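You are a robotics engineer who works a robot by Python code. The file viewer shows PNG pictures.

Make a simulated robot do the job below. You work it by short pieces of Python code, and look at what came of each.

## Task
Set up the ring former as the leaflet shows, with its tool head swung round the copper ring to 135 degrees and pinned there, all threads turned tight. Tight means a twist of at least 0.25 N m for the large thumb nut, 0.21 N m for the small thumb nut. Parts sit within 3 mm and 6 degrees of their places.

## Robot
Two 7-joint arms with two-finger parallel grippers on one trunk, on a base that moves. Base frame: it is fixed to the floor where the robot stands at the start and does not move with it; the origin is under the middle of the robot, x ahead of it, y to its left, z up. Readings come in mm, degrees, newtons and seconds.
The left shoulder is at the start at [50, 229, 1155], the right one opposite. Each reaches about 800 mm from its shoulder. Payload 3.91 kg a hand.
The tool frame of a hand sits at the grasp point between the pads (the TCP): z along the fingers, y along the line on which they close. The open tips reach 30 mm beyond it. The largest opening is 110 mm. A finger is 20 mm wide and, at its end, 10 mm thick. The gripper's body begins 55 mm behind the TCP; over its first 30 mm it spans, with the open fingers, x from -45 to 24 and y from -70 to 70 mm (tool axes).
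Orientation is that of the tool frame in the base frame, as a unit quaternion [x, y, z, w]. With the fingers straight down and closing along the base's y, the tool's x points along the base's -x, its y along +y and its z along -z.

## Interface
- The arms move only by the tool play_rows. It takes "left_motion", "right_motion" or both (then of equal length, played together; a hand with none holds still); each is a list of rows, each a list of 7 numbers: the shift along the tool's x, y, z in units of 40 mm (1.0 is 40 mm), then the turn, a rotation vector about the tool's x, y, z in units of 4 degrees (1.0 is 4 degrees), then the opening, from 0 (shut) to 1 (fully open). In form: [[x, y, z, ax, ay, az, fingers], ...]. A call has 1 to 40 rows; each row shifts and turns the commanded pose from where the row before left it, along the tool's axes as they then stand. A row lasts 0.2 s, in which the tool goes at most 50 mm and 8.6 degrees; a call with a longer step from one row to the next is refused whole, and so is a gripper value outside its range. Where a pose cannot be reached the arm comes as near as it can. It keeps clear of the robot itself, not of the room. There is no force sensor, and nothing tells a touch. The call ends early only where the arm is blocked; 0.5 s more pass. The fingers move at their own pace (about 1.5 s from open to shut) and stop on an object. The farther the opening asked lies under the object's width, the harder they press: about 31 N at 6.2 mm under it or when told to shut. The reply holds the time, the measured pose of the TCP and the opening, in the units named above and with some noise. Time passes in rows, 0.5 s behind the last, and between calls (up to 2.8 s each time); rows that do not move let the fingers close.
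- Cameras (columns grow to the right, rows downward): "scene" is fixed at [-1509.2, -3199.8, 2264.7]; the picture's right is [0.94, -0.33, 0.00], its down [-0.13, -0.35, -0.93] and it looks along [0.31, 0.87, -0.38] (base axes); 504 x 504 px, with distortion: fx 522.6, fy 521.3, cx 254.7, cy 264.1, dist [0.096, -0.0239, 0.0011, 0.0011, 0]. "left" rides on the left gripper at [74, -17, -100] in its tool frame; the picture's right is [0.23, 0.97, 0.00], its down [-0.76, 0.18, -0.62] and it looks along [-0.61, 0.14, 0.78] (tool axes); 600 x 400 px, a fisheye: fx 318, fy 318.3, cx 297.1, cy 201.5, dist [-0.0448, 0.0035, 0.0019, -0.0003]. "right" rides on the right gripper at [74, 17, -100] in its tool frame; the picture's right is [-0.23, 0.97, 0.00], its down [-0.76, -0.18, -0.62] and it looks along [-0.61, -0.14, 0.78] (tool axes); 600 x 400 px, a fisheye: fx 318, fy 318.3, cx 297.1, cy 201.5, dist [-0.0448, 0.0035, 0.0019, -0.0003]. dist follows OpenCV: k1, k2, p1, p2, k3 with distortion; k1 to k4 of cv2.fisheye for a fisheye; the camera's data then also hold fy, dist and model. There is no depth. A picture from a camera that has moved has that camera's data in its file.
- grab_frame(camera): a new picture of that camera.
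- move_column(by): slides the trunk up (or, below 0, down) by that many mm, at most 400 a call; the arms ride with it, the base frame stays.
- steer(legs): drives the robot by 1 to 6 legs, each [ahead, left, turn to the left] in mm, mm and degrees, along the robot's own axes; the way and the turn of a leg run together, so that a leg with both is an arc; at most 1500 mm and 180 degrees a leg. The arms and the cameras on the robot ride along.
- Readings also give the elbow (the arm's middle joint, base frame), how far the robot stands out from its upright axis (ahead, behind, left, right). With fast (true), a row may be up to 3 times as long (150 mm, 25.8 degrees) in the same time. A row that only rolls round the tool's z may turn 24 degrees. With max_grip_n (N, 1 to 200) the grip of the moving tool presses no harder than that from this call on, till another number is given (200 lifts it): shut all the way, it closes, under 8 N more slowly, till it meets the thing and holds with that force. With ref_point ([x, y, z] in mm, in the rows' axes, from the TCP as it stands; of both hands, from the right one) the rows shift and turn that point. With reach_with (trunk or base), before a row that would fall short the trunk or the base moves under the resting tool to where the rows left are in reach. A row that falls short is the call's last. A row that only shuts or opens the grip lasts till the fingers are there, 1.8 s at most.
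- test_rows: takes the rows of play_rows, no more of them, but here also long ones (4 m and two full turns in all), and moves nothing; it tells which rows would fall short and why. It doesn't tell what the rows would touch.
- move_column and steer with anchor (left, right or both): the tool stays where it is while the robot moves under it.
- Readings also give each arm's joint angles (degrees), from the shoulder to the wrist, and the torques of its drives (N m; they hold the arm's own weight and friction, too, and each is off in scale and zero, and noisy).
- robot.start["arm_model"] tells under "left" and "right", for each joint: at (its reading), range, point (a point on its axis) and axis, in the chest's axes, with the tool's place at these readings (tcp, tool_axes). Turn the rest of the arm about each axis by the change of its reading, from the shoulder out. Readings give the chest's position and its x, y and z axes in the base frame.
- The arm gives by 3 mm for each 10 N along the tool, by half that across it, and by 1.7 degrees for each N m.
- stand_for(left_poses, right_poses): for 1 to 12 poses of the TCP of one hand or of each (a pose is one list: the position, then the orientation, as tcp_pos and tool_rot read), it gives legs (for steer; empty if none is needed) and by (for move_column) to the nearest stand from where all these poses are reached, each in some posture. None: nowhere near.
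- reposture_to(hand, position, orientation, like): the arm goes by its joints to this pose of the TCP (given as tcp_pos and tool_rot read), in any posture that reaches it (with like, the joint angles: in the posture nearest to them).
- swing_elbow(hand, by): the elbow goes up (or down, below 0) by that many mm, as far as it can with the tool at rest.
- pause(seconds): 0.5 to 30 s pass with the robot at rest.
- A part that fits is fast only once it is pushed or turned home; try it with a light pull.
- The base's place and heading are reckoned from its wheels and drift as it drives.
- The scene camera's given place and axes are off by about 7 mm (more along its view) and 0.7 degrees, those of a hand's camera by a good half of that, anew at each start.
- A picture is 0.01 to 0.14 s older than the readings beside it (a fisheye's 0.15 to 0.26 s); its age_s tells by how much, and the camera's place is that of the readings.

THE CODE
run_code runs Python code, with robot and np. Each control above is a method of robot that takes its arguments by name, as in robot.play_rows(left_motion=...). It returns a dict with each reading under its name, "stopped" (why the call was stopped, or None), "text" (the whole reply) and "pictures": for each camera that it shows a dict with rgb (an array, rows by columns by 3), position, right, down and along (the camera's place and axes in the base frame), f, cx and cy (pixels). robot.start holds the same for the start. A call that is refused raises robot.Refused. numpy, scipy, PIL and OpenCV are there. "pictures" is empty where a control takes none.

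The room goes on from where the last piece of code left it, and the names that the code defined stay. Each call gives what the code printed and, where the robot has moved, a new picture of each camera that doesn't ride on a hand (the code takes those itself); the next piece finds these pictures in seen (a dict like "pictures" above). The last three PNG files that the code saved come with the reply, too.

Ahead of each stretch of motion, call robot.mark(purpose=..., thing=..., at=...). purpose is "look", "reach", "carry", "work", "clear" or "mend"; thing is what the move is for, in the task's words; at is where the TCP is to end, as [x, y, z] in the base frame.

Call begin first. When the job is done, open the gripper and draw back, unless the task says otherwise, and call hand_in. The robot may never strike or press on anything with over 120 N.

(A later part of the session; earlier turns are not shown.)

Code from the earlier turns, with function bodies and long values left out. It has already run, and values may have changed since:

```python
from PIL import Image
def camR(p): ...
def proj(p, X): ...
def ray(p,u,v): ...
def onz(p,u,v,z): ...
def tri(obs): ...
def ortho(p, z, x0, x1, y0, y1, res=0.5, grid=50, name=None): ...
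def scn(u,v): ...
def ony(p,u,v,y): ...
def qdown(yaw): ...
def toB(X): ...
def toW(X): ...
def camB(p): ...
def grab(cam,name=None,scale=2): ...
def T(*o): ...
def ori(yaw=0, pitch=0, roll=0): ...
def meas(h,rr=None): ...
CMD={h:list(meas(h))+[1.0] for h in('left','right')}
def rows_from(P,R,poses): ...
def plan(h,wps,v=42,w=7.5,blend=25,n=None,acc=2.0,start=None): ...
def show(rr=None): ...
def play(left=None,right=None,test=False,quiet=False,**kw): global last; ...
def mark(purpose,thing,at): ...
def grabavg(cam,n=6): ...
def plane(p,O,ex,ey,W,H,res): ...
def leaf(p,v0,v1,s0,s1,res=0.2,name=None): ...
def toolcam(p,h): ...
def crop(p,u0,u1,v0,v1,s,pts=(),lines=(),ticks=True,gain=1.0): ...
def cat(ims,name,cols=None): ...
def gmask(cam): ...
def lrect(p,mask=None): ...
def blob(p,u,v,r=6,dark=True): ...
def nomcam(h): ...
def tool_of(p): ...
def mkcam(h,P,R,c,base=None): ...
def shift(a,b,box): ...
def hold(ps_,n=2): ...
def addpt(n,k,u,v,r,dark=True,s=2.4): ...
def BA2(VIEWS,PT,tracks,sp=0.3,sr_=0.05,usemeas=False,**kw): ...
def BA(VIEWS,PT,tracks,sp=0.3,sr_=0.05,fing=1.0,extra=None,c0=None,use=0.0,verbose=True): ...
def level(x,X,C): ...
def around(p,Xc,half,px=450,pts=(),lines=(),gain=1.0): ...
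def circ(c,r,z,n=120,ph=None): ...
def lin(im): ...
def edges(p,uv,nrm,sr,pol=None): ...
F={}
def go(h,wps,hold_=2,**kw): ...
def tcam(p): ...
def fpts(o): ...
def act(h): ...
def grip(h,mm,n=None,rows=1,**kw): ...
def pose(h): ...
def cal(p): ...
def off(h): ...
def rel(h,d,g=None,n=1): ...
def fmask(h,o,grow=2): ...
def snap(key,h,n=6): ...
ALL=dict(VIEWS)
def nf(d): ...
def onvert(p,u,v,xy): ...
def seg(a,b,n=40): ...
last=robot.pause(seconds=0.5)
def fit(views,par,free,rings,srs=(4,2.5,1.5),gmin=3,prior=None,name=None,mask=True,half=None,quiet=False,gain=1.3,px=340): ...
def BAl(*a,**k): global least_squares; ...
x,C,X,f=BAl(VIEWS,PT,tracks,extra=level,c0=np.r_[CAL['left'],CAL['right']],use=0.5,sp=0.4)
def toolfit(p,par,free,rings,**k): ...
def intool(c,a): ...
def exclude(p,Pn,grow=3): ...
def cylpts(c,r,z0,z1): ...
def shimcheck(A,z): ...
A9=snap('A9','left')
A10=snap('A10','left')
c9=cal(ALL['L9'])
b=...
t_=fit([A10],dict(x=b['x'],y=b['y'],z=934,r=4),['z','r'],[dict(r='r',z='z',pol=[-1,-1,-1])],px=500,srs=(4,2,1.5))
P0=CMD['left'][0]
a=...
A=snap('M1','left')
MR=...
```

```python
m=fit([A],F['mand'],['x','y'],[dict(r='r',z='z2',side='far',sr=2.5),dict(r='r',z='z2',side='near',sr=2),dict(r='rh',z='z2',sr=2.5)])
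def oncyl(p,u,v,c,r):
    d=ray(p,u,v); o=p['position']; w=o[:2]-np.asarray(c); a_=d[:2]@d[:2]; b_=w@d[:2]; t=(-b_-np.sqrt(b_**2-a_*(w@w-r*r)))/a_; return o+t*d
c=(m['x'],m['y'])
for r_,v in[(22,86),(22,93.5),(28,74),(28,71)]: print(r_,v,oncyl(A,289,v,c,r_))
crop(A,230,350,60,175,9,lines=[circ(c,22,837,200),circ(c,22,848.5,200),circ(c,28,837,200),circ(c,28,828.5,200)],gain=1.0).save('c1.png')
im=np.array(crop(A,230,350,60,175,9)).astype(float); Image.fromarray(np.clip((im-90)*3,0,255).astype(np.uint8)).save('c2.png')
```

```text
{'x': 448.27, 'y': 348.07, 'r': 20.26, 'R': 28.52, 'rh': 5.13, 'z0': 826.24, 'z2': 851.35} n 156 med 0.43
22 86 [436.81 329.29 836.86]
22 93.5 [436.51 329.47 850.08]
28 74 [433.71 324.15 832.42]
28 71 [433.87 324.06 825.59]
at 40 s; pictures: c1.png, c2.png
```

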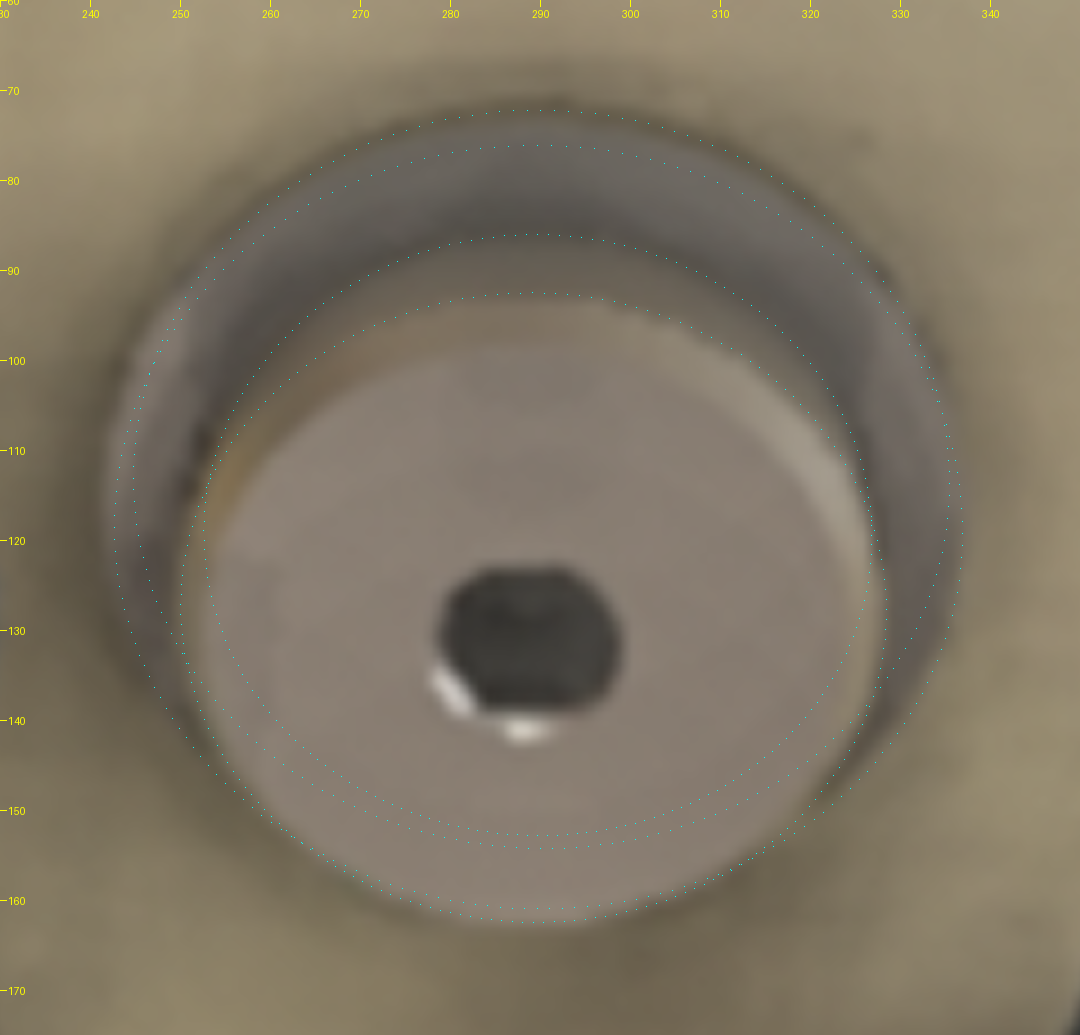

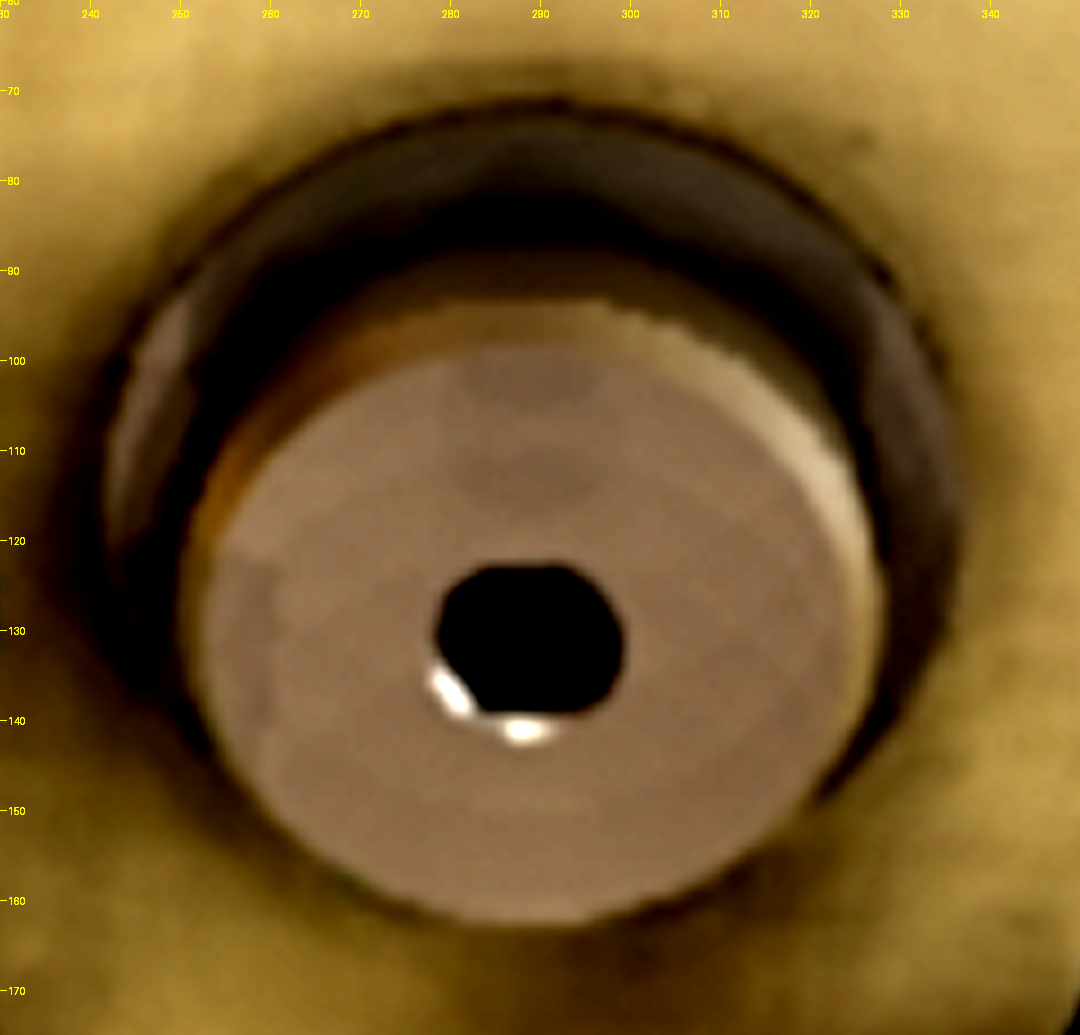

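```python
P0=CMD['left'][0]
go('left',[(P0+[0.4,-1.6,-37],None,56)],v=15,hold_=1)
print(pose('left')[0])
grip('left',0,quiet=True); print(last['left_opening'])
A=snap('M2','left')
mark('carry','steel mandrel',[440,5,902])
go('left',[(CMD['left'][0]+[0,0,20],None)],v=10,acc=1,hold_=1)
A2=snap('M3','left')
MT=[dict(r='r',z='z',side='far',sr=2.5),dict(r='r',z='z',side='near',sr=2)]
for c in(A,A2):
    m=fit([c],dict(x=c['P'][0],y=c['P'][1],z=c['P'][2]-16.2,r=20.2,ax=0,ay=0),['x','y'],MT,gmin=1); print(intool(c,m))
cat([crop(A,200,380,70,250,3.6),crop(A2,200,380,70,250,3.6)],'c1.png')
```

```text
left P [449.5 349.7 868.9] err [0.6 2.8 0.9] roterr [ 0.   0.3 -0.1] open 56.6 q [85.6, 64.4, -102.3, 98.2, -94.3, 74.4, -100.5] tq [12.48, -0.45, 4.7, -1.15, -0.11, 0.06, 0.04]
right P [ 401.3 -289.7 1040.8] err [1.3 0.3 0.8] roterr [ 0.  -0.3 -0.3] open 109.9 q [100.1, 65.3, -88.2, 114.8, -81.7, 98.0, -149.7] tq [10.35, -1.29, 5.84, -0.19, 0.02, -0.05, -0.04]
clock 41.2 stopped None chest [  -1.    -3.6 1157.2]
[449.27 350.83 868.55]
42.0
left P [448.5 348.9 888.1] err [-0.4  2.   0.1] roterr [-0.   0.1 -0.2] open 42.0 q [87.4, 65.2, -101.0, 99.4, -93.2, 77.1, -100.4] tq [13.81, -1.7, 5.21, -0.7, -0.02, 0.09, -0.09]
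right P [ 401.6 -289.5 1040.9] err [1.6 0.5 0.9] roterr [ 0.  -0.3 -0.3] open 109.9 q [100.1, 65.3, -88.2, 114.8, -81.7, 98.0, -149.7] tq [10.24, -1.8, 6.19, 0.17, 0.01, -0.01, -0.05]
clock 43.3 stopped None chest [  -0.7   -3.4 1157.2]
{'x': 448.0, 'y': 348.55, 'z': 852.88, 'r': 20.2, 'ax': 0.0, 'ay': 0.0} n 56 med 0.3
(array([ 1.36, -0.05, 16.2 ]), array([ 0.,  0., -1.]))
{'x': 447.37, 'y': 348.58, 'z': 871.54, 'r': 20.2, 'ax': 0.0, 'ay': 0.0} n 60 med 0.52
(array([ 1.58,  0.29, 16.21]), array([ 0.,  0., -1.]))
at 43 s; pictures: scene, c1.png
```

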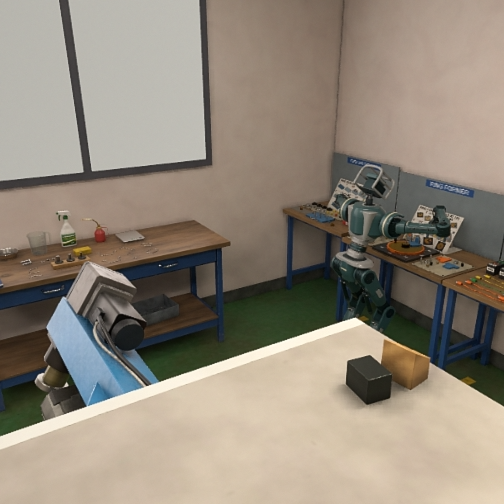

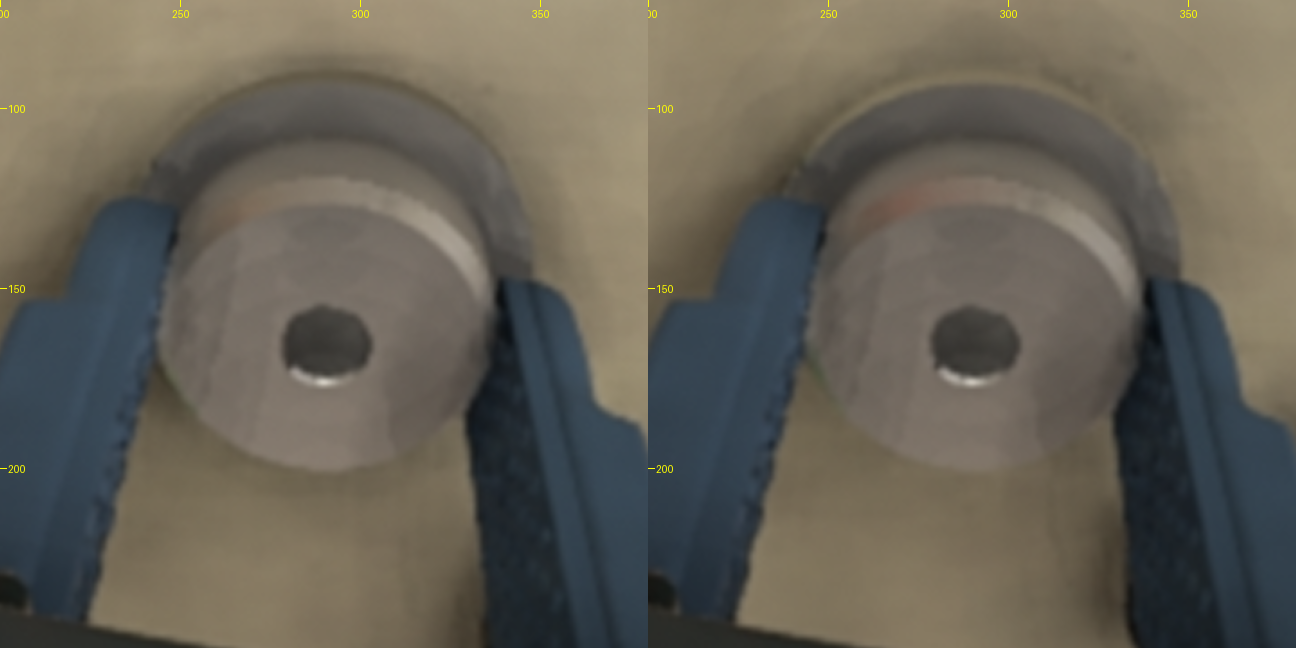

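```python
TIP=np.array([439.8,5.0,933.8])
ih=np.array([0.7,0,41.5]); Rt=ori(45)
tgt=TIP+[0,0,4]-Rt@ih-np.array([0.2,1.8,-1.0])
P0=CMD['left'][0]
go('left',[(P0+[0,-15,75],None),([441,110,1000],None),(tgt+[0,8,12],None),(tgt,None)],v=36,blend=25)
A=snap('M4','left'); B=snap('M4r','right')
m=fit([A],dict(x=A['P'][0],y=A['P'][1],z=A['P'][2]-17.5,r=20.2,ax=0,ay=0),['x','y'],MT,gmin=1); print(intool(A,m))
crop(A,170,420,0,230,4,lines=[circ((440.2,5.5),28,886),circ(TIP,29.5,883)]).save('c1.png')
```

```text
left P [439.9   5.8 980. ] err [-0.2  2.1 -0.3] roterr [-0.   0.1 -0.2] open 42.0 q [96.3, 16.1, -95.5, 93.2, -84.0, 86.0, -58.5] tq [18.39, -0.07, 5.33, -1.61, 0.0, 0.1, -0.05]
right P [ 400.8 -288.8 1039.6] err [ 0.8  1.2 -0.4] roterr [ 0.  -0.3 -0.3] open 109.9 q [100.8, 65.3, -89.1, 114.9, -81.5, 97.7, -149.8] tq [10.13, -1.36, 6.16, -0.44, 0.01, -0.04, -0.05]
clock 46.5 stopped None chest [  -0.7   -3.5 1157.6]
{'x': 439.53, 'y': 5.05, 'z': 962.17, 'r': 20.2, 'ax': 0.0, 'ay': 0.0} n 66 med 0.21
(array([ 0.84,  0.02, 17.5 ]), array([ 0.,  0., -1.]))
at 47 s; pictures: scene, c1.png
```

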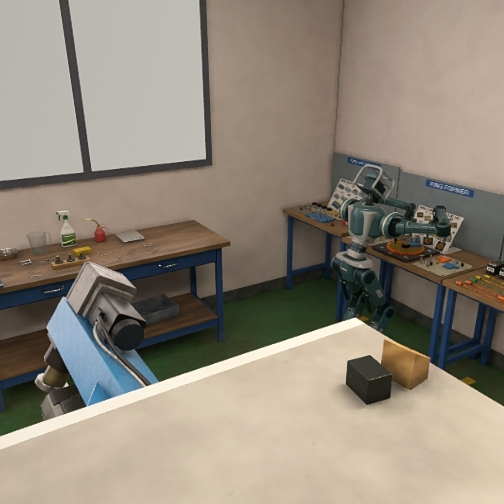

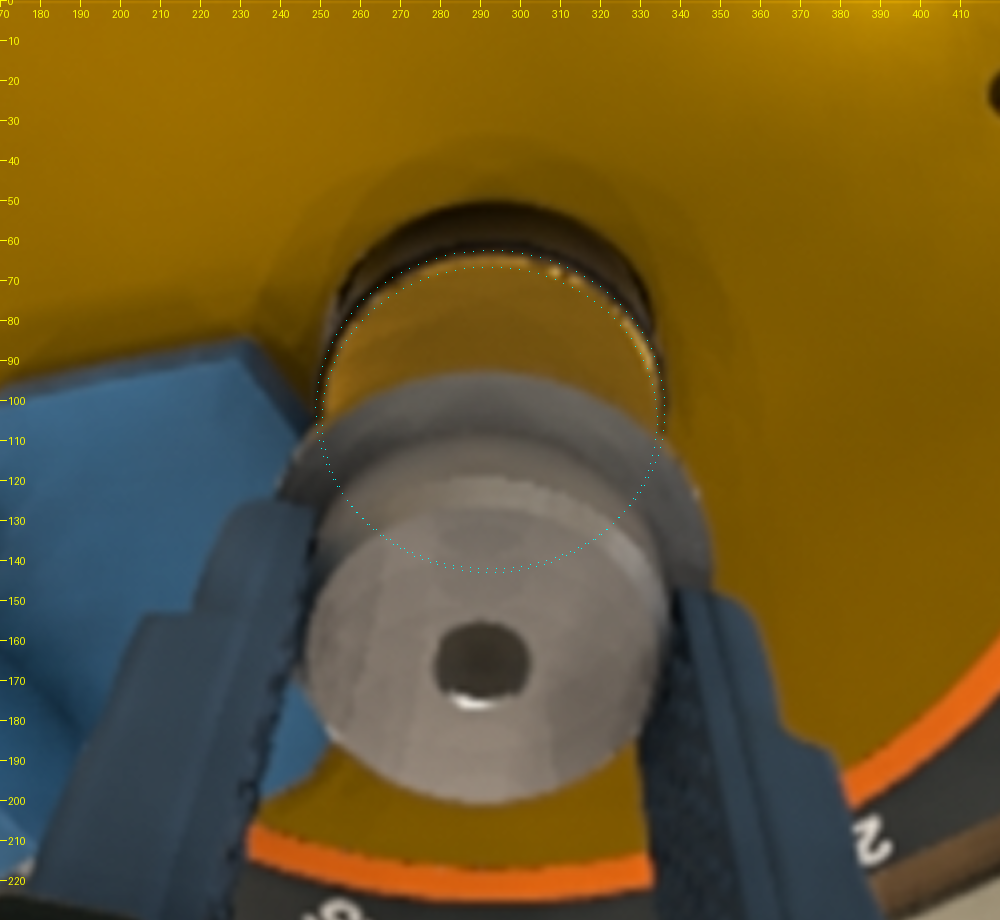

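```python
Ax=exclude(A,cylpts((m['x'],m['y']),29,m['z']-24,m['z']-15))
s=fit([Ax],dict(x=439.8,y=5,r=28,z=883.3),['x','y'],[dict(r='r',z='z',side='near',pol=[-1,-1,0])],gmin=1.5,px=500)
h=fit([Ax],dict(x=439.8,y=5,r=30.3,z=858),['x','y','r'],[dict(r='r',z='z',side='near',pol=[1,1,0])],gmin=1.5,px=500)
for k in('A3','R6','R1'): fit([C[k]],dict(x=439.5,y=4.7,r=30.3,z=858),['x','y','r'],[dict(r='r',z='z',side='near',pol=[1,1,0])],gmin=1.5,px=500,prior=dict(r=0.3))
cat(s['ims']+h['ims']+[around(B,[440,5,945],45,500,lines=[circ((m['x'],m['y']),28.5,m['z']-24),circ((m['x'],m['y']),20.2,m['z']),circ(TIP,4,TIP[2])],gain=1.3)],'c1.png')
```

```text
{'x': 438.97, 'y': 4.18, 'r': 28.0, 'z': 883.3} n 35 med 0.16
{'x': 439.12, 'y': 4.35, 'r': 32.27, 'z': 858.0} n 34 med 0.08
{'x': 438.94, 'y': 4.79, 'r': 31.93, 'z': 858.0} n 25 med 0.1
{'x': 439.5, 'y': 5.24, 'r': 31.69, 'z': 858.0} n 43 med 0.07
{'x': 439.83, 'y': 5.14, 'r': 32.25, 'z': 858.0} n 42 med 0.1
at 47 s; pictures: c1.png
```

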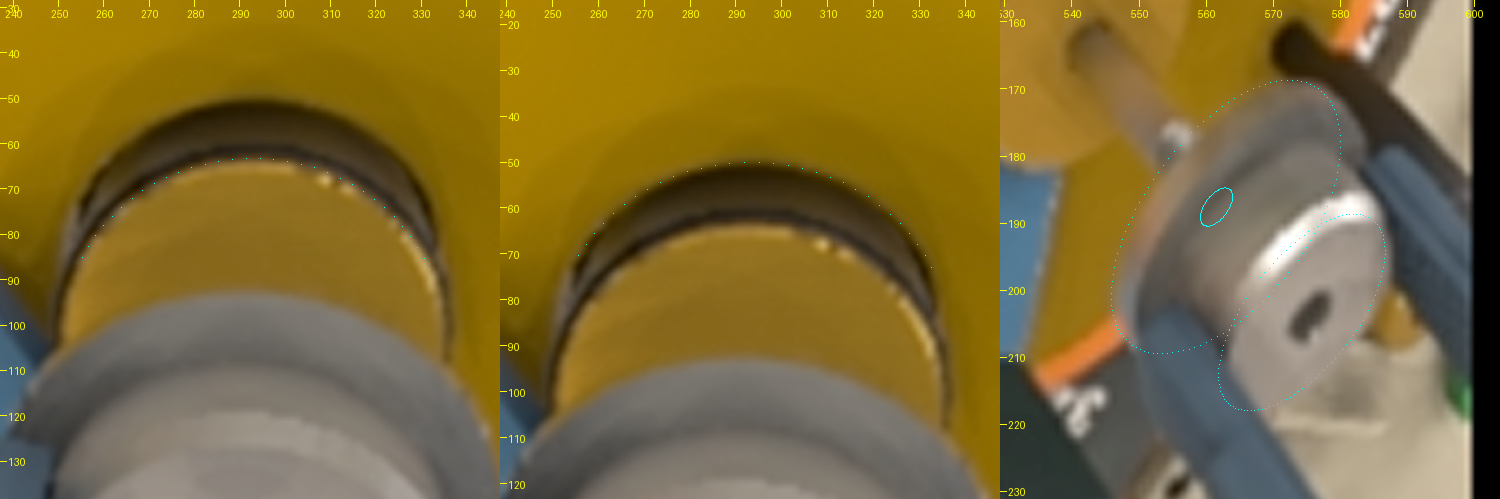

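```python
P0=CMD['left'][0]; R_=CMD['left'][1]; d=np.array([-0.5,-0.9,0])
play(left=hold([(P0+d+[0,0,-z],R_,0) for z in(2,5,9,14)],1))
A=snap('M5','left')
m=fit([A],dict(x=A['P'][0],y=A['P'][1],z=A['P'][2]-17.5,r=20.2,ax=0,ay=0),['x','y'],MT,gmin=1); print(intool(A,m))
def axis(A,excl=None,z=858):
    Ax=exclude(A,excl) if excl is not None else A
    return fit([Ax],dict(x=439.5,y=4.7,r=32.1,z=z),['x','y'],[dict(r='r',z='z',side='near',pol=[1,1,0])],gmin=1.5,px=500)
h=axis(A,cylpts((m['x'],m['y']),29,m['z']-24,m['z']-15))
crop(A,170,420,0,230,3).save('c1.png')
```

```text
left P [440.    4.7 964.8] err [ 0.4  1.9 -1.5] roterr [-0.1  0.2 -0.1] open 42.0 q [94.9, 15.9, -96.5, 93.3, -85.4, 84.6, -58.2] tq [17.11, -1.12, 5.69, -2.02, -0.01, 0.0, -0.1]
right P [ 400.9 -288.9 1039.6] err [ 0.9  1.1 -0.4] roterr [ 0.  -0.3 -0.3] open 109.9 q [100.8, 65.3, -89.1, 114.9, -81.5, 97.7, -149.8] tq [9.74, -1.51, 5.97, -0.4, 0.04, -0.02, -0.08]
clock 47.8 stopped None chest [  -0.6   -3.4 1157.6]
{'x': 439.04, 'y': 4.73, 'z': 947.01, 'r': 20.2, 'ax': 0.0, 'ay': 0.0} n 66 med 0.2
(array([ 0.84, -0.02, 17.5 ]), array([ 0.,  0., -1.]))
{'x': 439.21, 'y': 4.63, 'r': 32.1, 'z': 858.0} n 33 med 0.1
at 48 s; pictures: scene, c1.png
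```

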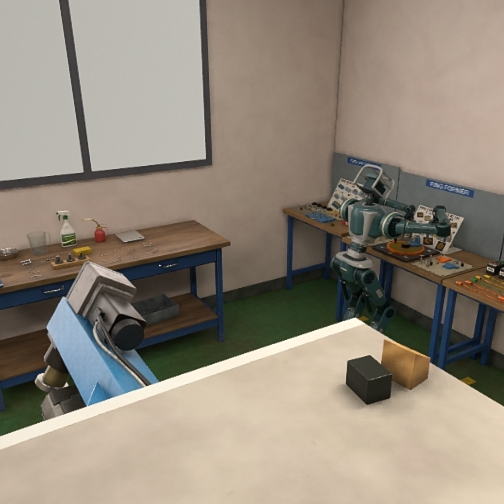

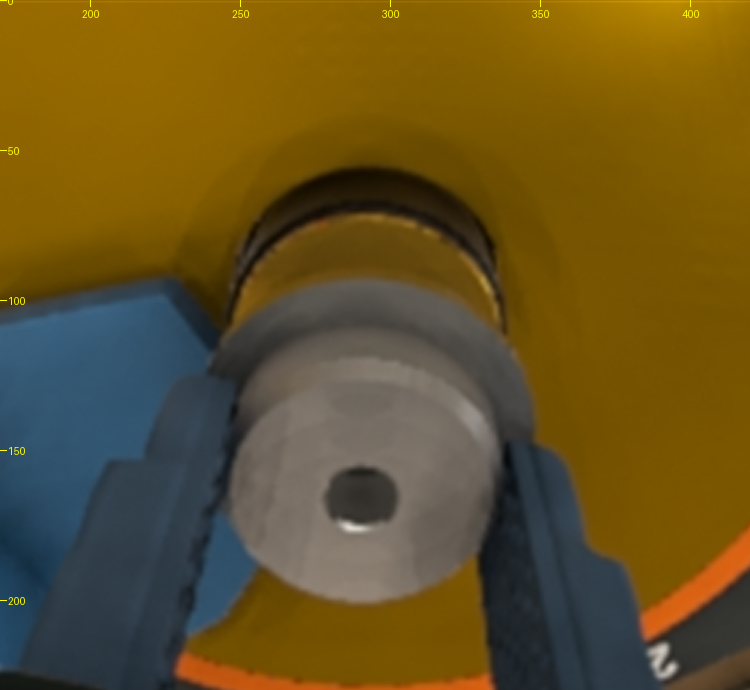

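```python
P0=CMD['left'][0]
go('left',[(P0+[0,-0.3,-38],None)],v=12,hold_=1)
A=snap('M6','left')
m=fit([A],dict(x=A['P'][0],y=A['P'][1],z=A['P'][2]-17.5,r=20.2,ax=0,ay=0),['x','y'],MT,gmin=1); print(intool(A,m))
grip('left',60)
A2=snap('M7','left')
m=fit([A2],dict(x=439.5,y=4.7,z=910,r=20.2,ax=0,ay=0),['x','y','z'],MT,gmin=1)
cat([crop(A,200,380,50,250,3.6),crop(A2,200,380,50,250,3.6)],'c1.png')
RG=[dict(r='R',z='z',pol=[0.3,1,1]),dict(r='r',z='z',pol=[-0.3,-1,-1])]
F['ring']=fit([C['L0'],C['R1'],C['A1']],dict(x=342,y=281,z=830,R=28,r=23),['x','y','z','R','r'],RG,name='c2.png',srs=(4,3,2,1.5),px=450)
```

```text
left P [439.8   5.7 928.1] err [ 0.2  3.2 -0.2] roterr [ 0.1  0.1 -0.1] open 42.0 q [91.5, 15.4, -98.8, 92.6, -88.8, 81.6, -58.1] tq [14.31, -2.77, 4.83, -1.23, 0.16, -0.77, -0.1]
right P [ 400.7 -288.5 1039.8] err [ 0.7  1.5 -0.2] roterr [ 0.  -0.3 -0.3] open 109.9 q [100.8, 65.3, -89.1, 114.9, -81.5, 97.6, -149.8] tq [9.85, -1.56, 5.84, -0.3, 0.03, -0.06, -0.06]
clock 49.5 stopped None chest [  -0.9   -3.2 1157.6]
{'x': 439.3, 'y': 5.44, 'z': 910.62, 'r': 20.2, 'ax': 0.0, 'ay': 0.0} n 61 med 0.24
(array([ 0.76, -0.  , 17.5 ]), array([ 0.,  0., -1.]))
left P [438.9   3.7 927.7] err [-0.7  1.2 -0.6] roterr [ 0.   0.3 -0.3] open 60.4 q [91.4, 15.3, -98.9, 92.6, -88.9, 81.4, -58.0] tq [16.11, -0.72, 5.15, -1.05, -0.03, 0.1, -0.09]
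right P [ 400.6 -288.9 1039.6] err [ 0.6  1.1 -0.4] roterr [ 0.  -0.3 -0.3] open 109.9 q [100.8, 65.3, -89.1, 114.9, -81.5, 97.7, -149.8] tq [10.38, -1.51, 5.81, -0.26, 0.02, -0.06, -0.1]
clock 50.1 stopped None chest [  -1.    -3.6 1157.5]
{'x': 439.72, 'y': 5.48, 'z': 910.21, 'r': 20.2, 'ax': 0.0, 'ay': 0.0} n 82 med 0.13
{'x': 344.55, 'y': 276.88, 'z': 828.68, 'R': 28.31, 'r': 21.39} n 514 med 0.38
at 50 s; pictures: scene, c1.png, c2.png
```

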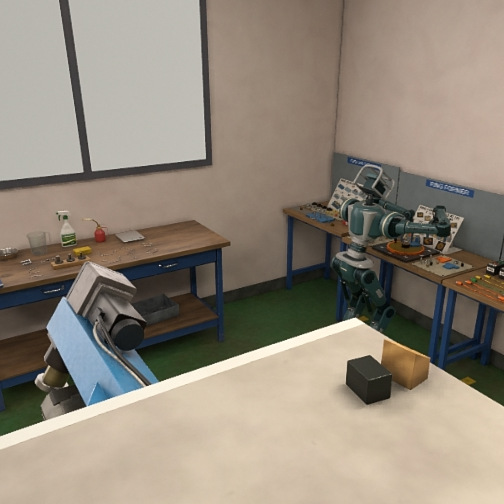

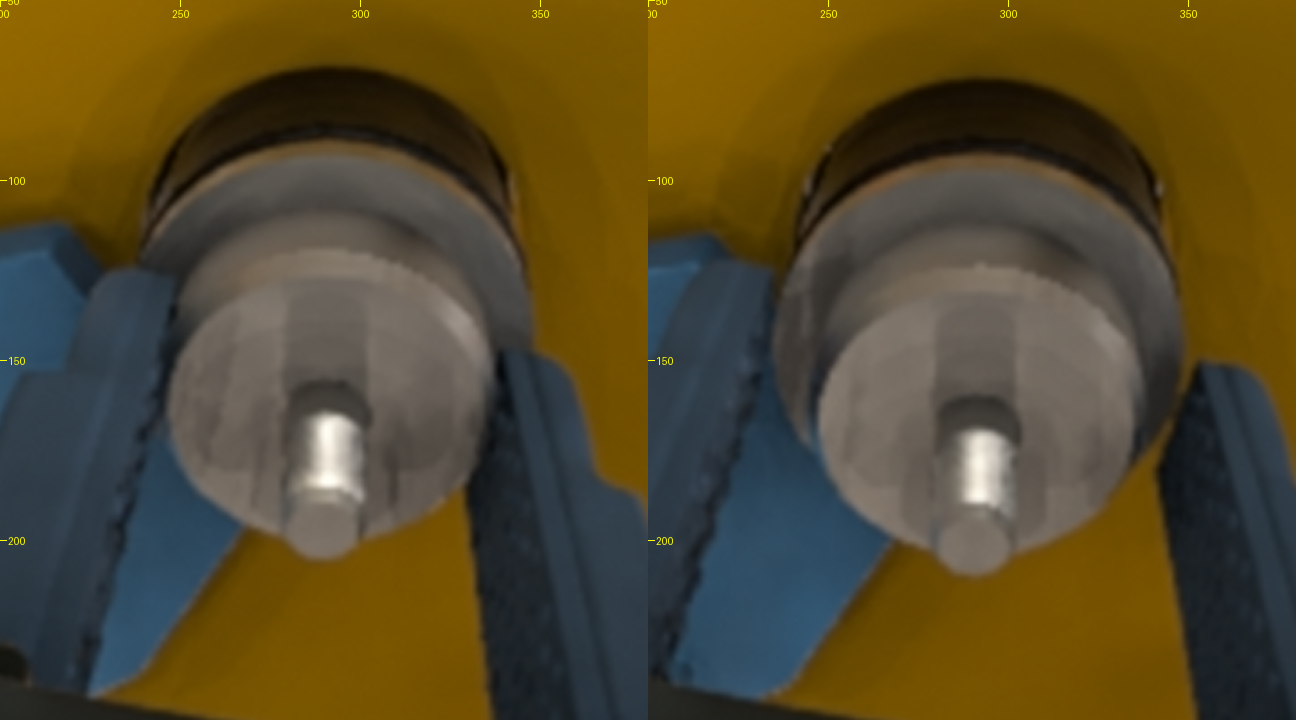

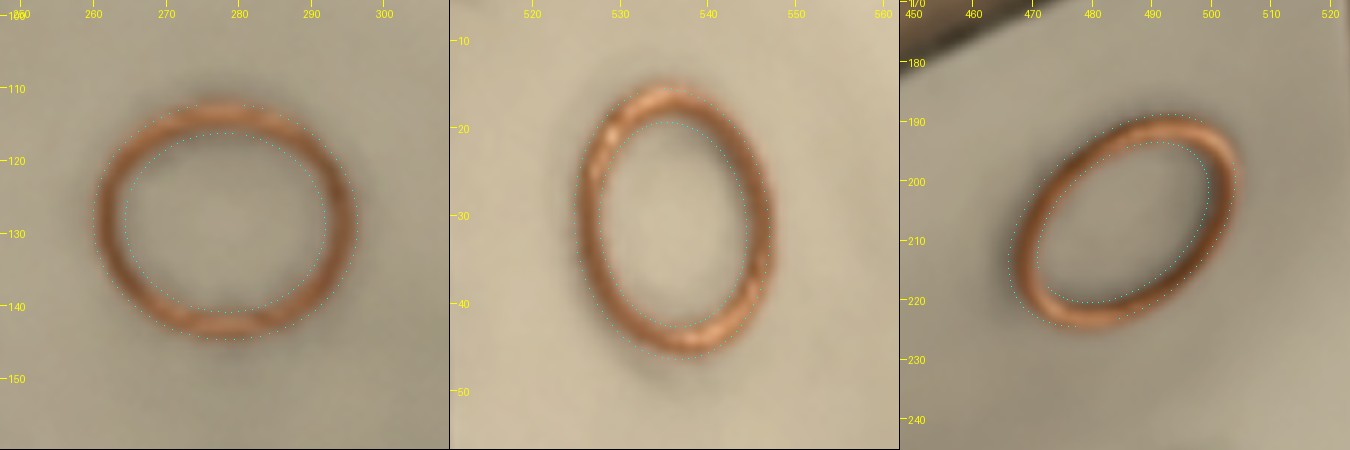

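```python
P0=CMD['left'][0]
mark('clear','steel mandrel',P0+[0,0,45])
a=plan('left',[(P0+[0,0,48],None,62),([400,110,982],None,68),([344.5,270,935],None,72),([344.5,275.5,890],None,72)],blend=22)
play(left=a,test=True)
mark('reach','copper ring',[344.5,276.9,857])
play(left=hold(a))
A=snap('G1','left'); print(A['P'])
F['ring']=fit([C['L0'],C['R1'],C['A1'],A],F['ring'],['x','y','z','R','r'],RG,srs=(4,3,2,1.5),px=450)
g=fit([A],F['ring'],['x','y','R','r'],RG,srs=(4,3,2,1.5),px=650,name='c2.png')
crop(A,0,600,0,300,2.4).save('c1.png')
```

```text
12 rows; every row is in reach
left P [344.2 277.3 889.1] err [-0.3  1.8 -0.9] roterr [ 0.3  0.2 -0.2] open 71.7 q [87.8, 70.7, -103.9, 126.8, -100.4, 78.0, -77.8] tq [10.05, -1.28, 3.93, -0.12, -0.06, 0.11, -0.05]
right P [ 400.7 -288.9 1039.7] err [ 0.7  1.1 -0.3] roterr [ 0.  -0.3 -0.3] open 109.9 q [100.9, 65.3, -89.0, 114.8, -81.4, 97.8, -149.7] tq [10.4, -2.19, 5.74, -0.02, 0.01, -0.05, -0.05]
clock 53.0 stopped None chest [   0.8   -2.1 1156.2]
[344.77 277.25 888.6 ]
{'x': 343.65, 'y': 276.69, 'z': 828.7, 'R': 28.3, 'r': 22.87} n 645 med 0.36
{'x': 343.6, 'y': 276.74, 'z': 828.7, 'R': 28.17, 'r': 22.93} n 184 med 0.2
at 53 s; pictures: scene, c2.png, c1.png
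```

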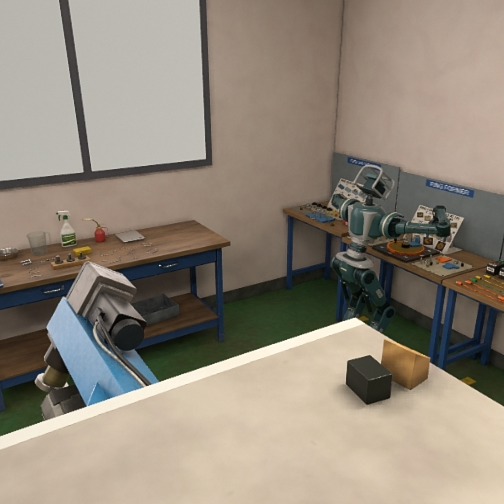

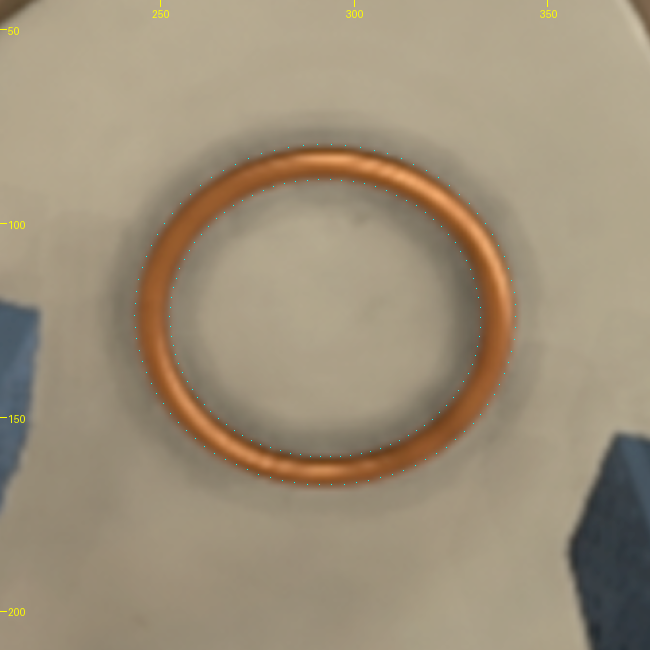

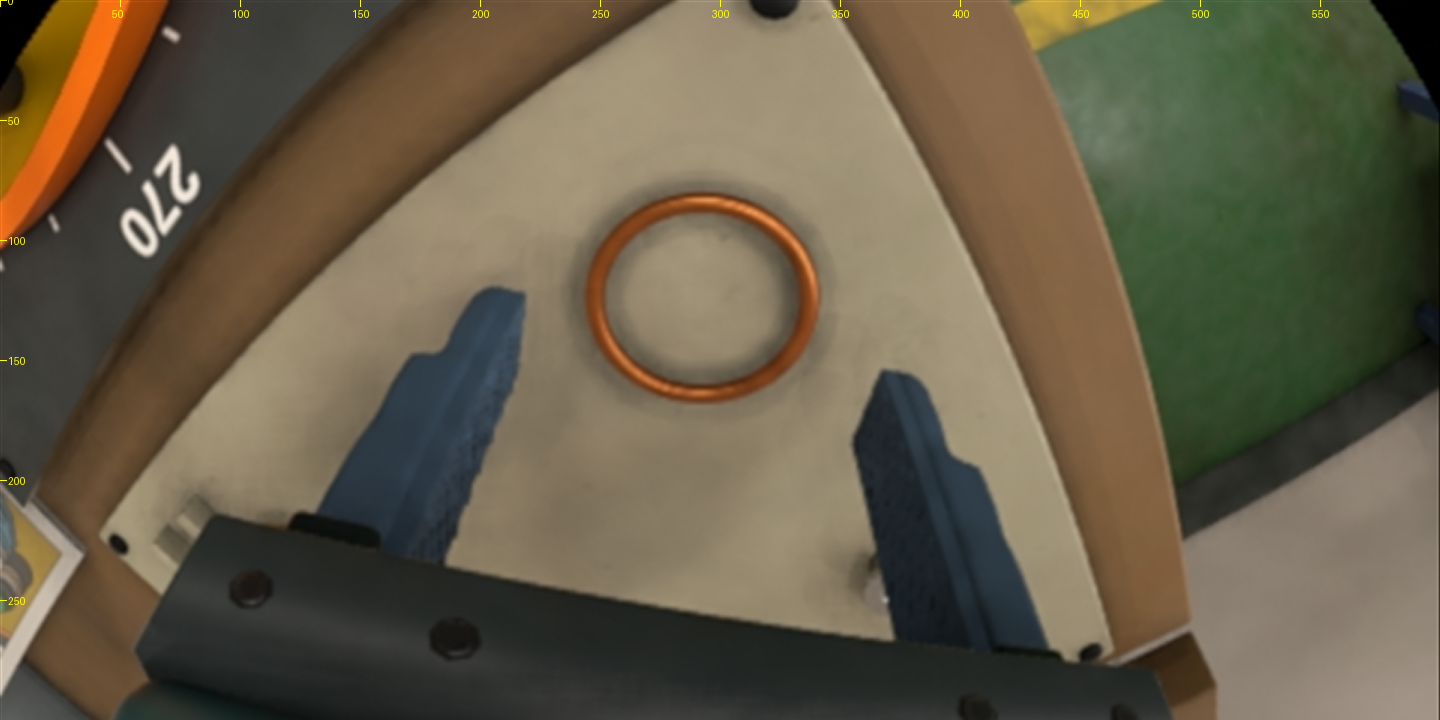

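```python
P0=CMD['left'][0]
go('left',[(P0+[-1.1,-1.0,-32.3],None,66)],v=12,hold_=1)
A=snap('G2','left'); print(A['P'])
g=fit([A],g,['x','y'],RG,srs=(4,3,2,1.5),px=650)
def ringfit(A,g,free=['x','y','z'],**k):
    q=dict(x=g['x'],y=g['y'],z=g['z'],Rm=25.55,w=2.6,ax=0,ay=0)
    return fit([A],q,free+['w'],[dict(r='Rm+w',z='z',pol=[0.3,1,1]),dict(r='Rm-w',z='z',pol=[-0.3,-1,-1])],srs=(4,3,2,1.5),px=650,**k)
g2=ringfit(A,g); print(intool(A,g2))
crop(A,180,400,80,230,5).save('c1.png')
```

```text
left P [344.7 277.4 858.7] err [1.3 2.9 1. ] roterr [ 0.3  0.1 -0.2] open 65.9 q [86.8, 69.1, -109.0, 125.1, -104.1, 73.2, -76.8] tq [9.99, -0.46, 3.25, 0.21, -0.1, -0.26, -0.08]
right P [ 400.5 -288.8 1039.9] err [ 0.5  1.2 -0.1] roterr [ 0.  -0.3 -0.3] open 109.9 q [101.1, 65.2, -88.9, 114.7, -81.2, 98.1, -149.7] tq [9.54, -1.57, 6.04, -0.42, 0.0, -0.07, -0.06]
clock 54.3 stopped None chest [   0.5   -3.4 1154.7]
[344.85 277.74 857.65]
{'x': 344.02, 'y': 277.86, 'z': 828.7, 'R': 28.17, 'r': 22.93} n 172 med 0.26
{'x': 344.12, 'y': 278.18, 'z': 827.94, 'Rm': 25.55, 'w': 2.61, 'ax': 0.0, 'ay': 0.0} n 176 med 0.26
(array([ 0.3 ,  0.73, 29.7 ]), array([-0.,  0., -1.]))
at 54 s; pictures: scene, c1.png
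```

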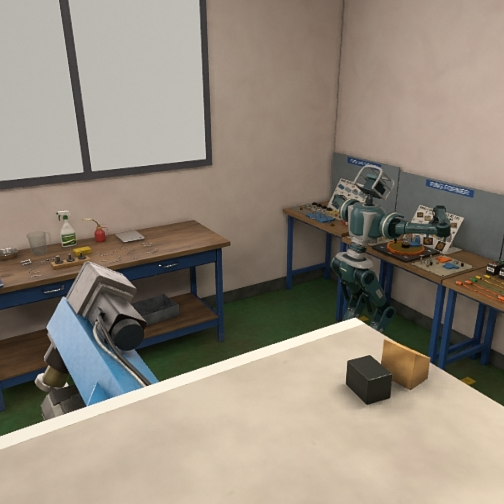

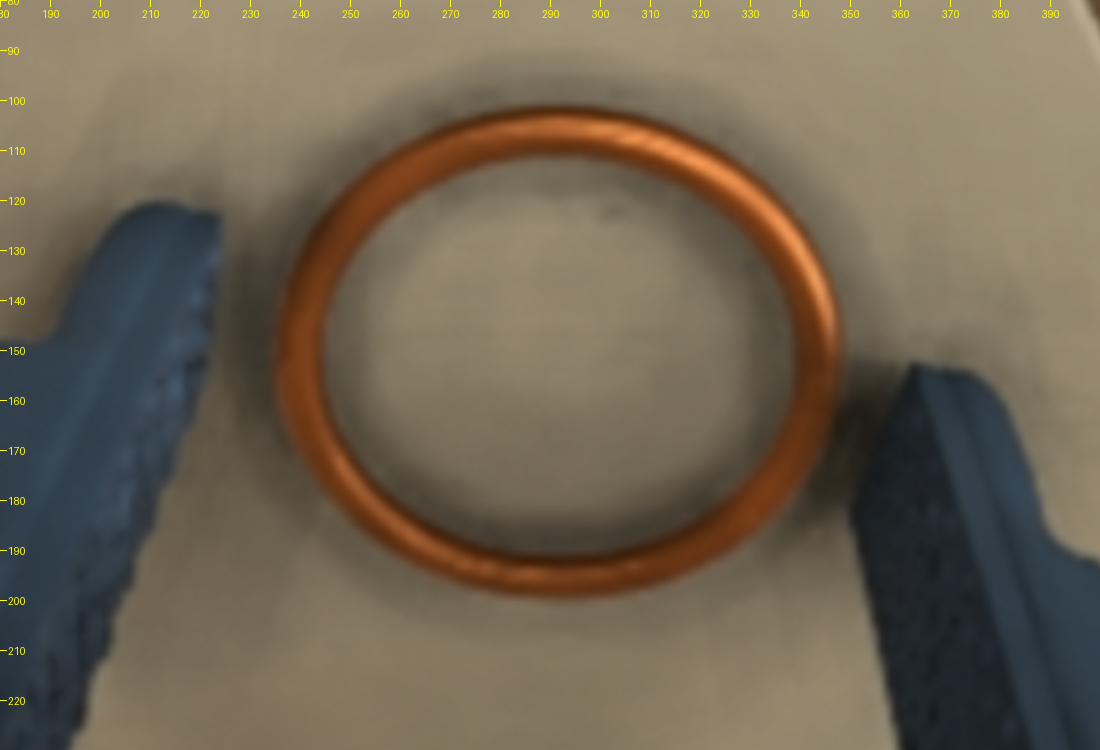

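```python
play(left=hold(rel('left',[0,0,-2]),1))
A3_=snap('G3','left'); print(A3_['P'])
g3=ringfit(A3_,g); print(intool(A3_,g3))
print(shift(A,A3_,np.s_[90:210,228:352]))
```

```text
left P [344.7 277.3 858.6] err [1.3 2.8 2.9] roterr [ 0.3 -0.2 -0. ] open 65.8 q [86.7, 69.2, -108.9, 125.2, -104.3, 73.0, -76.6] tq [8.25, -1.5, 2.86, 0.73, 0.24, -0.38, -0.08]
right P [ 400.4 -288.7 1039.8] err [ 0.4  1.3 -0.2] roterr [ 0.  -0.3 -0.3] open 109.9 q [101.1, 65.2, -88.9, 114.7, -81.2, 98.1, -149.7] tq [9.61, -1.34, 6.1, -0.07, 0.03, -0.08, -0.05]
clock 54.8 stopped None chest [   0.5   -3.3 1154.7]
[344.8  277.16 858.29]
{'x': 343.95, 'y': 277.55, 'z': 829.91, 'Rm': 25.55, 'w': 2.6, 'ax': 0.0, 'ay': 0.0} n 177 med 0.28
(array([ 0.43,  0.86, 28.38]), array([-0.,  0., -1.]))
[0.79 0.79]
at 55 s; pictures: scene
```

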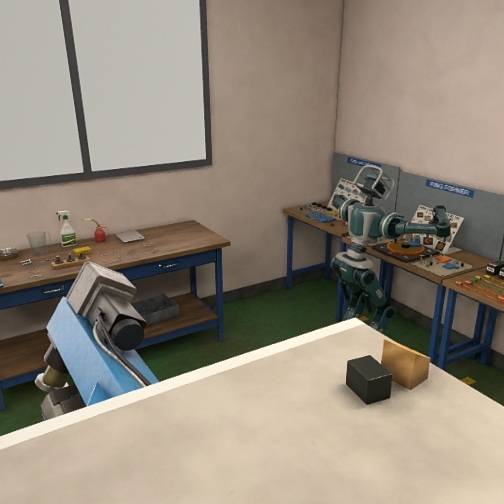

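```python
a=rel('left',[-0.3,0.3,1.3]); a+=[(a[-1][0],a[-1][1],0.0)]
play(left=a); 
A=snap('G4','left'); g4=ringfit(A,g); print(intool(A,g4))
mark('carry','copper ring',[439.6,5,926])
go('left',[(CMD['left'][0]+[0,0,12],None)],v=6,acc=1,hold_=2)
A2=snap('G5','left'); g5=ringfit(A2,dict(x=g4['x'],y=g4['y'],z=g4['z']+10),['x','y','z','ax','ay']); print(intool(A2,g5))
cat([crop(A,200,380,80,230,3.6),crop(A2,200,380,80,230,3.6)],'c1.png')
```

```text
left P [342.4 275.8 857.4] err [-0.7  1.   0.4] roterr [ 0.3 -0.2 -0. ] open 55.0 q [86.7, 69.2, -108.9, 125.5, -104.5, 73.1, -76.3] tq [8.49, -0.1, 2.95, 0.22, -0.04, -0.18, -0.11]
right P [ 400.6 -288.9 1039.8] err [ 0.6  1.1 -0.2] roterr [ 0.  -0.3 -0.3] open 109.9 q [101.1, 65.2, -88.9, 114.7, -81.2, 98.1, -149.7] tq [9.92, -1.8, 5.97, -0.31, 0.06, -0.03, -0.07]
clock 55.9 stopped None chest [   0.7   -3.4 1154.6]
{'x': 342.77, 'y': 276.61, 'z': 828.91, 'Rm': 25.55, 'w': 2.6, 'ax': 0.0, 'ay': 0.0} n 157 med 0.22
(array([-0.46,  0.08, 27.89]), array([-0.01, -0.  , -1.  ]))
left P [343.4 277.3 869.4] err [0.3 2.5 0.4] roterr [ 0.3 -0.2 -0. ] open 55.0 q [87.8, 69.9, -107.9, 126.2, -103.0, 74.6, -76.8] tq [10.03, -1.0, 4.11, -0.67, -0.12, 0.05, -0.11]
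right P [ 400.7 -288.8 1039.8] err [ 0.7  1.2 -0.2] roterr [ 0.  -0.3 -0.3] open 109.9 q [101.1, 65.2, -88.9, 114.7, -81.2, 98.1, -149.7] tq [10.05, -1.32, 5.96, -0.07, 0.04, -0.06, -0.03]
clock 57.0 stopped None chest [   0.8   -3.3 1154.6]
{'x': 344.42, 'y': 278.91, 'z': 834.92, 'Rm': 25.55, 'w': 0.84, 'ax': 3.66, 'ay': -2.65} n 125 med 0.18
(array([-1.46,  0.26, 33.9 ]), array([ 0.07, -0.01, -1.  ]))
at 57 s; pictures: scene, c1.png
```

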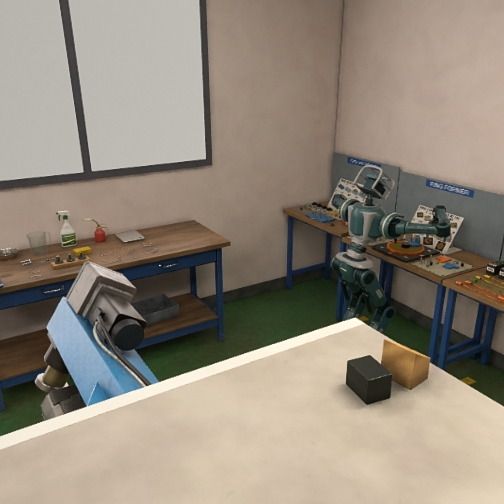

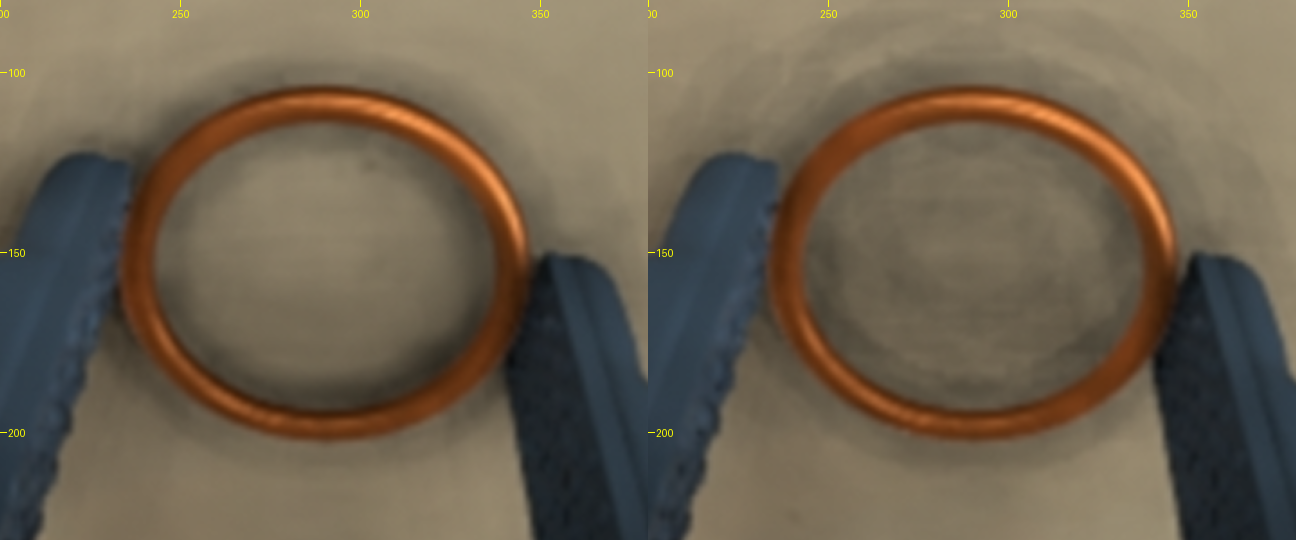

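```python
P0=CMD['left'][0]; tgt=np.array([439.6,5.0,943])-np.array([0.2,2.0,-0.8])
go('left',[(P0+[8,-25,85],None),([400,120,982],None),(tgt+[0,0,38],None),(tgt,None)],v=30,blend=22,acc=3)
A=snap('G6','left'); g6=ringfit(A,dict(x=A['P'][0],y=A['P'][1],z=A['P'][2]-27.9),['x','y']); print(intool(A,g6))
m=fit([A],dict(x=439.5,y=4.7,z=910.2,r=20.2,ax=0,ay=0),['x','y'],[dict(r='r',z='z',side='near',sr=2)],gmin=1)
h=axis(A,cylpts((g6['x'],g6['y']),28,g6['z']-3,g6['z']+3))
crop(A,170,420,20,230,4).save('c1.png')
```

```text
left P [441.3   4.1 941.8] err [ 1.9  1.1 -2. ] roterr [ 0.3 -0.2 -0. ] open 55.0 q [93.6, 15.7, -98.4, 93.2, -87.2, 82.6, -57.9] tq [15.94, -0.81, 4.48, -1.36, -0.18, -0.04, 0.0]
right P [ 400.7 -288.9 1039.7] err [ 0.7  1.1 -0.3] roterr [ 0.  -0.3 -0.3] open 109.9 q [101.1, 65.3, -88.9, 114.7, -81.2, 98.0, -149.8] tq [9.95, -1.22, 6.11, -0.26, 0.06, -0.03, -0.02]
clock 61.0 stopped None chest [   0.8   -3.4 1155. ]
{'x': 441.55, 'y': 5.56, 'z': 914.2, 'Rm': 25.55, 'w': 2.57, 'ax': 0.0, 'ay': 0.0} n 138 med 0.24
(array([-0.39,  0.15, 27.9 ]), array([-0., -0., -1.]))
{'x': 438.9, 'y': 3.73, 'z': 910.2, 'r': 20.2, 'ax': 0.0, 'ay': 0.0} n 28 med 0.41
{'x': 440.37, 'y': 3.88, 'r': 32.1, 'z': 858.0} n 33 med 0.1
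at 61 s; pictures: scene, c1.png
```

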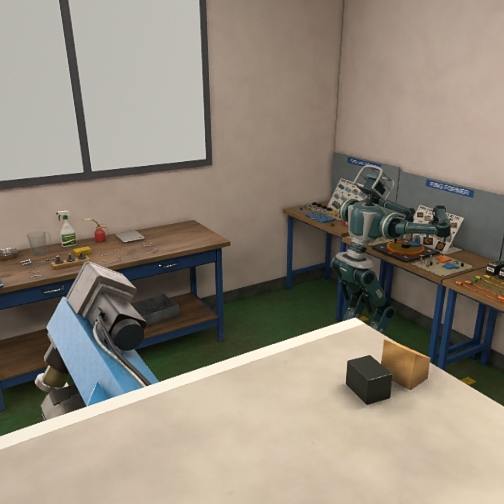

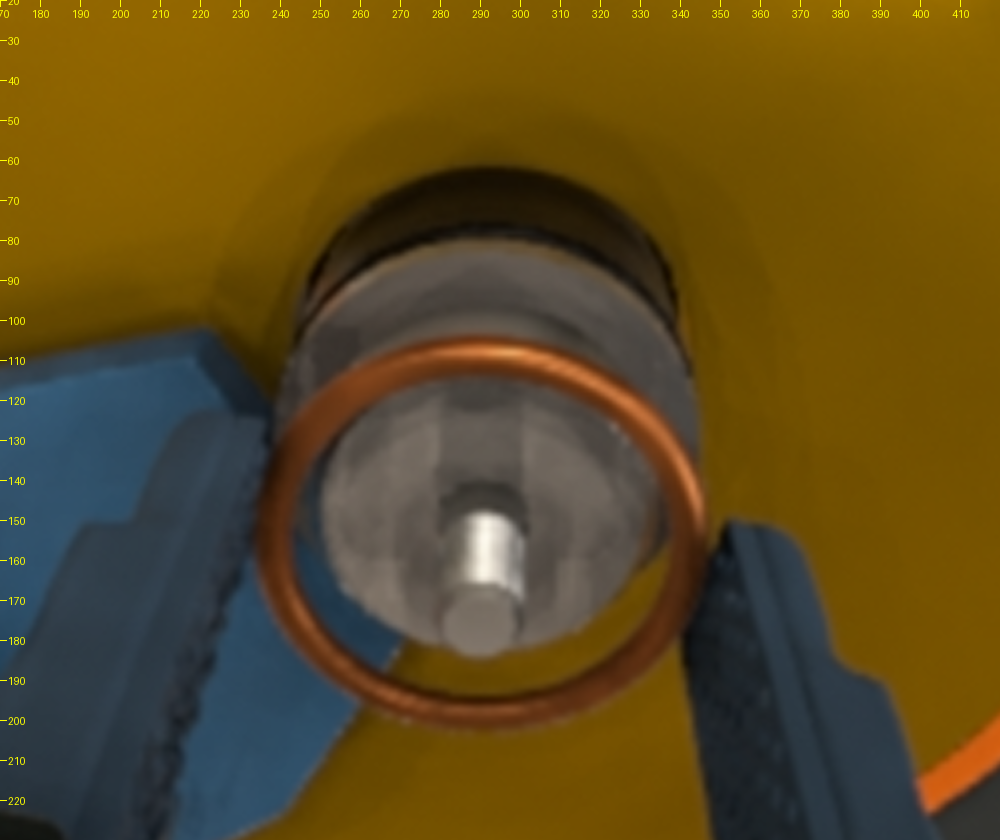

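```python
P0=CMD['left'][0]; R_=CMD['left'][1]; d=np.array([-0.9,-1.3,0])
play(left=hold([(P0+d+[0,0,-z],R_,0) for z in(1,4,8,12,15.5,17)],1))
A=snap('G7','left'); g7=ringfit(A,dict(x=A['P'][0],y=A['P'][1],z=A['P'][2]-27.9),['x','y']); print(intool(A,g7))
h=axis(A,cylpts((g7['x'],g7['y']),28,g7['z']-3,g7['z']+3))
crop(A,170,420,50,230,4).save('c1.png')
```

```text
left P [439.2   4.  924.8] err [ 0.7  2.3 -2. ] roterr [ 0.3 -0.2 -0. ] open 55.0 q [92.0, 15.2, -99.4, 92.9, -88.7, 81.2, -57.6] tq [16.19, -1.57, 4.59, -1.38, -0.1, 0.04, -0.11]
right P [ 400.7 -288.9 1039.7] err [ 0.7  1.1 -0.3] roterr [ 0.  -0.3 -0.3] open 109.9 q [101.1, 65.3, -88.9, 114.7, -81.2, 98.0, -149.7] tq [9.94, -1.61, 5.68, -0.1, 0.05, -0.06, -0.06]
clock 62.5 stopped None chest [   0.8   -3.4 1155. ]
{'x': 439.27, 'y': 2.41, 'z': 896.66, 'Rm': 25.55, 'w': 3.55, 'ax': 0.0, 'ay': 0.0} n 69 med 0.3
(array([ 1.67, -0.61, 27.9 ]), array([-0., -0., -1.]))
{'x': 440.02, 'y': 3.4, 'r': 32.1, 'z': 858.0} n 33 med 0.09
at 63 s; pictures: scene, c1.png
```

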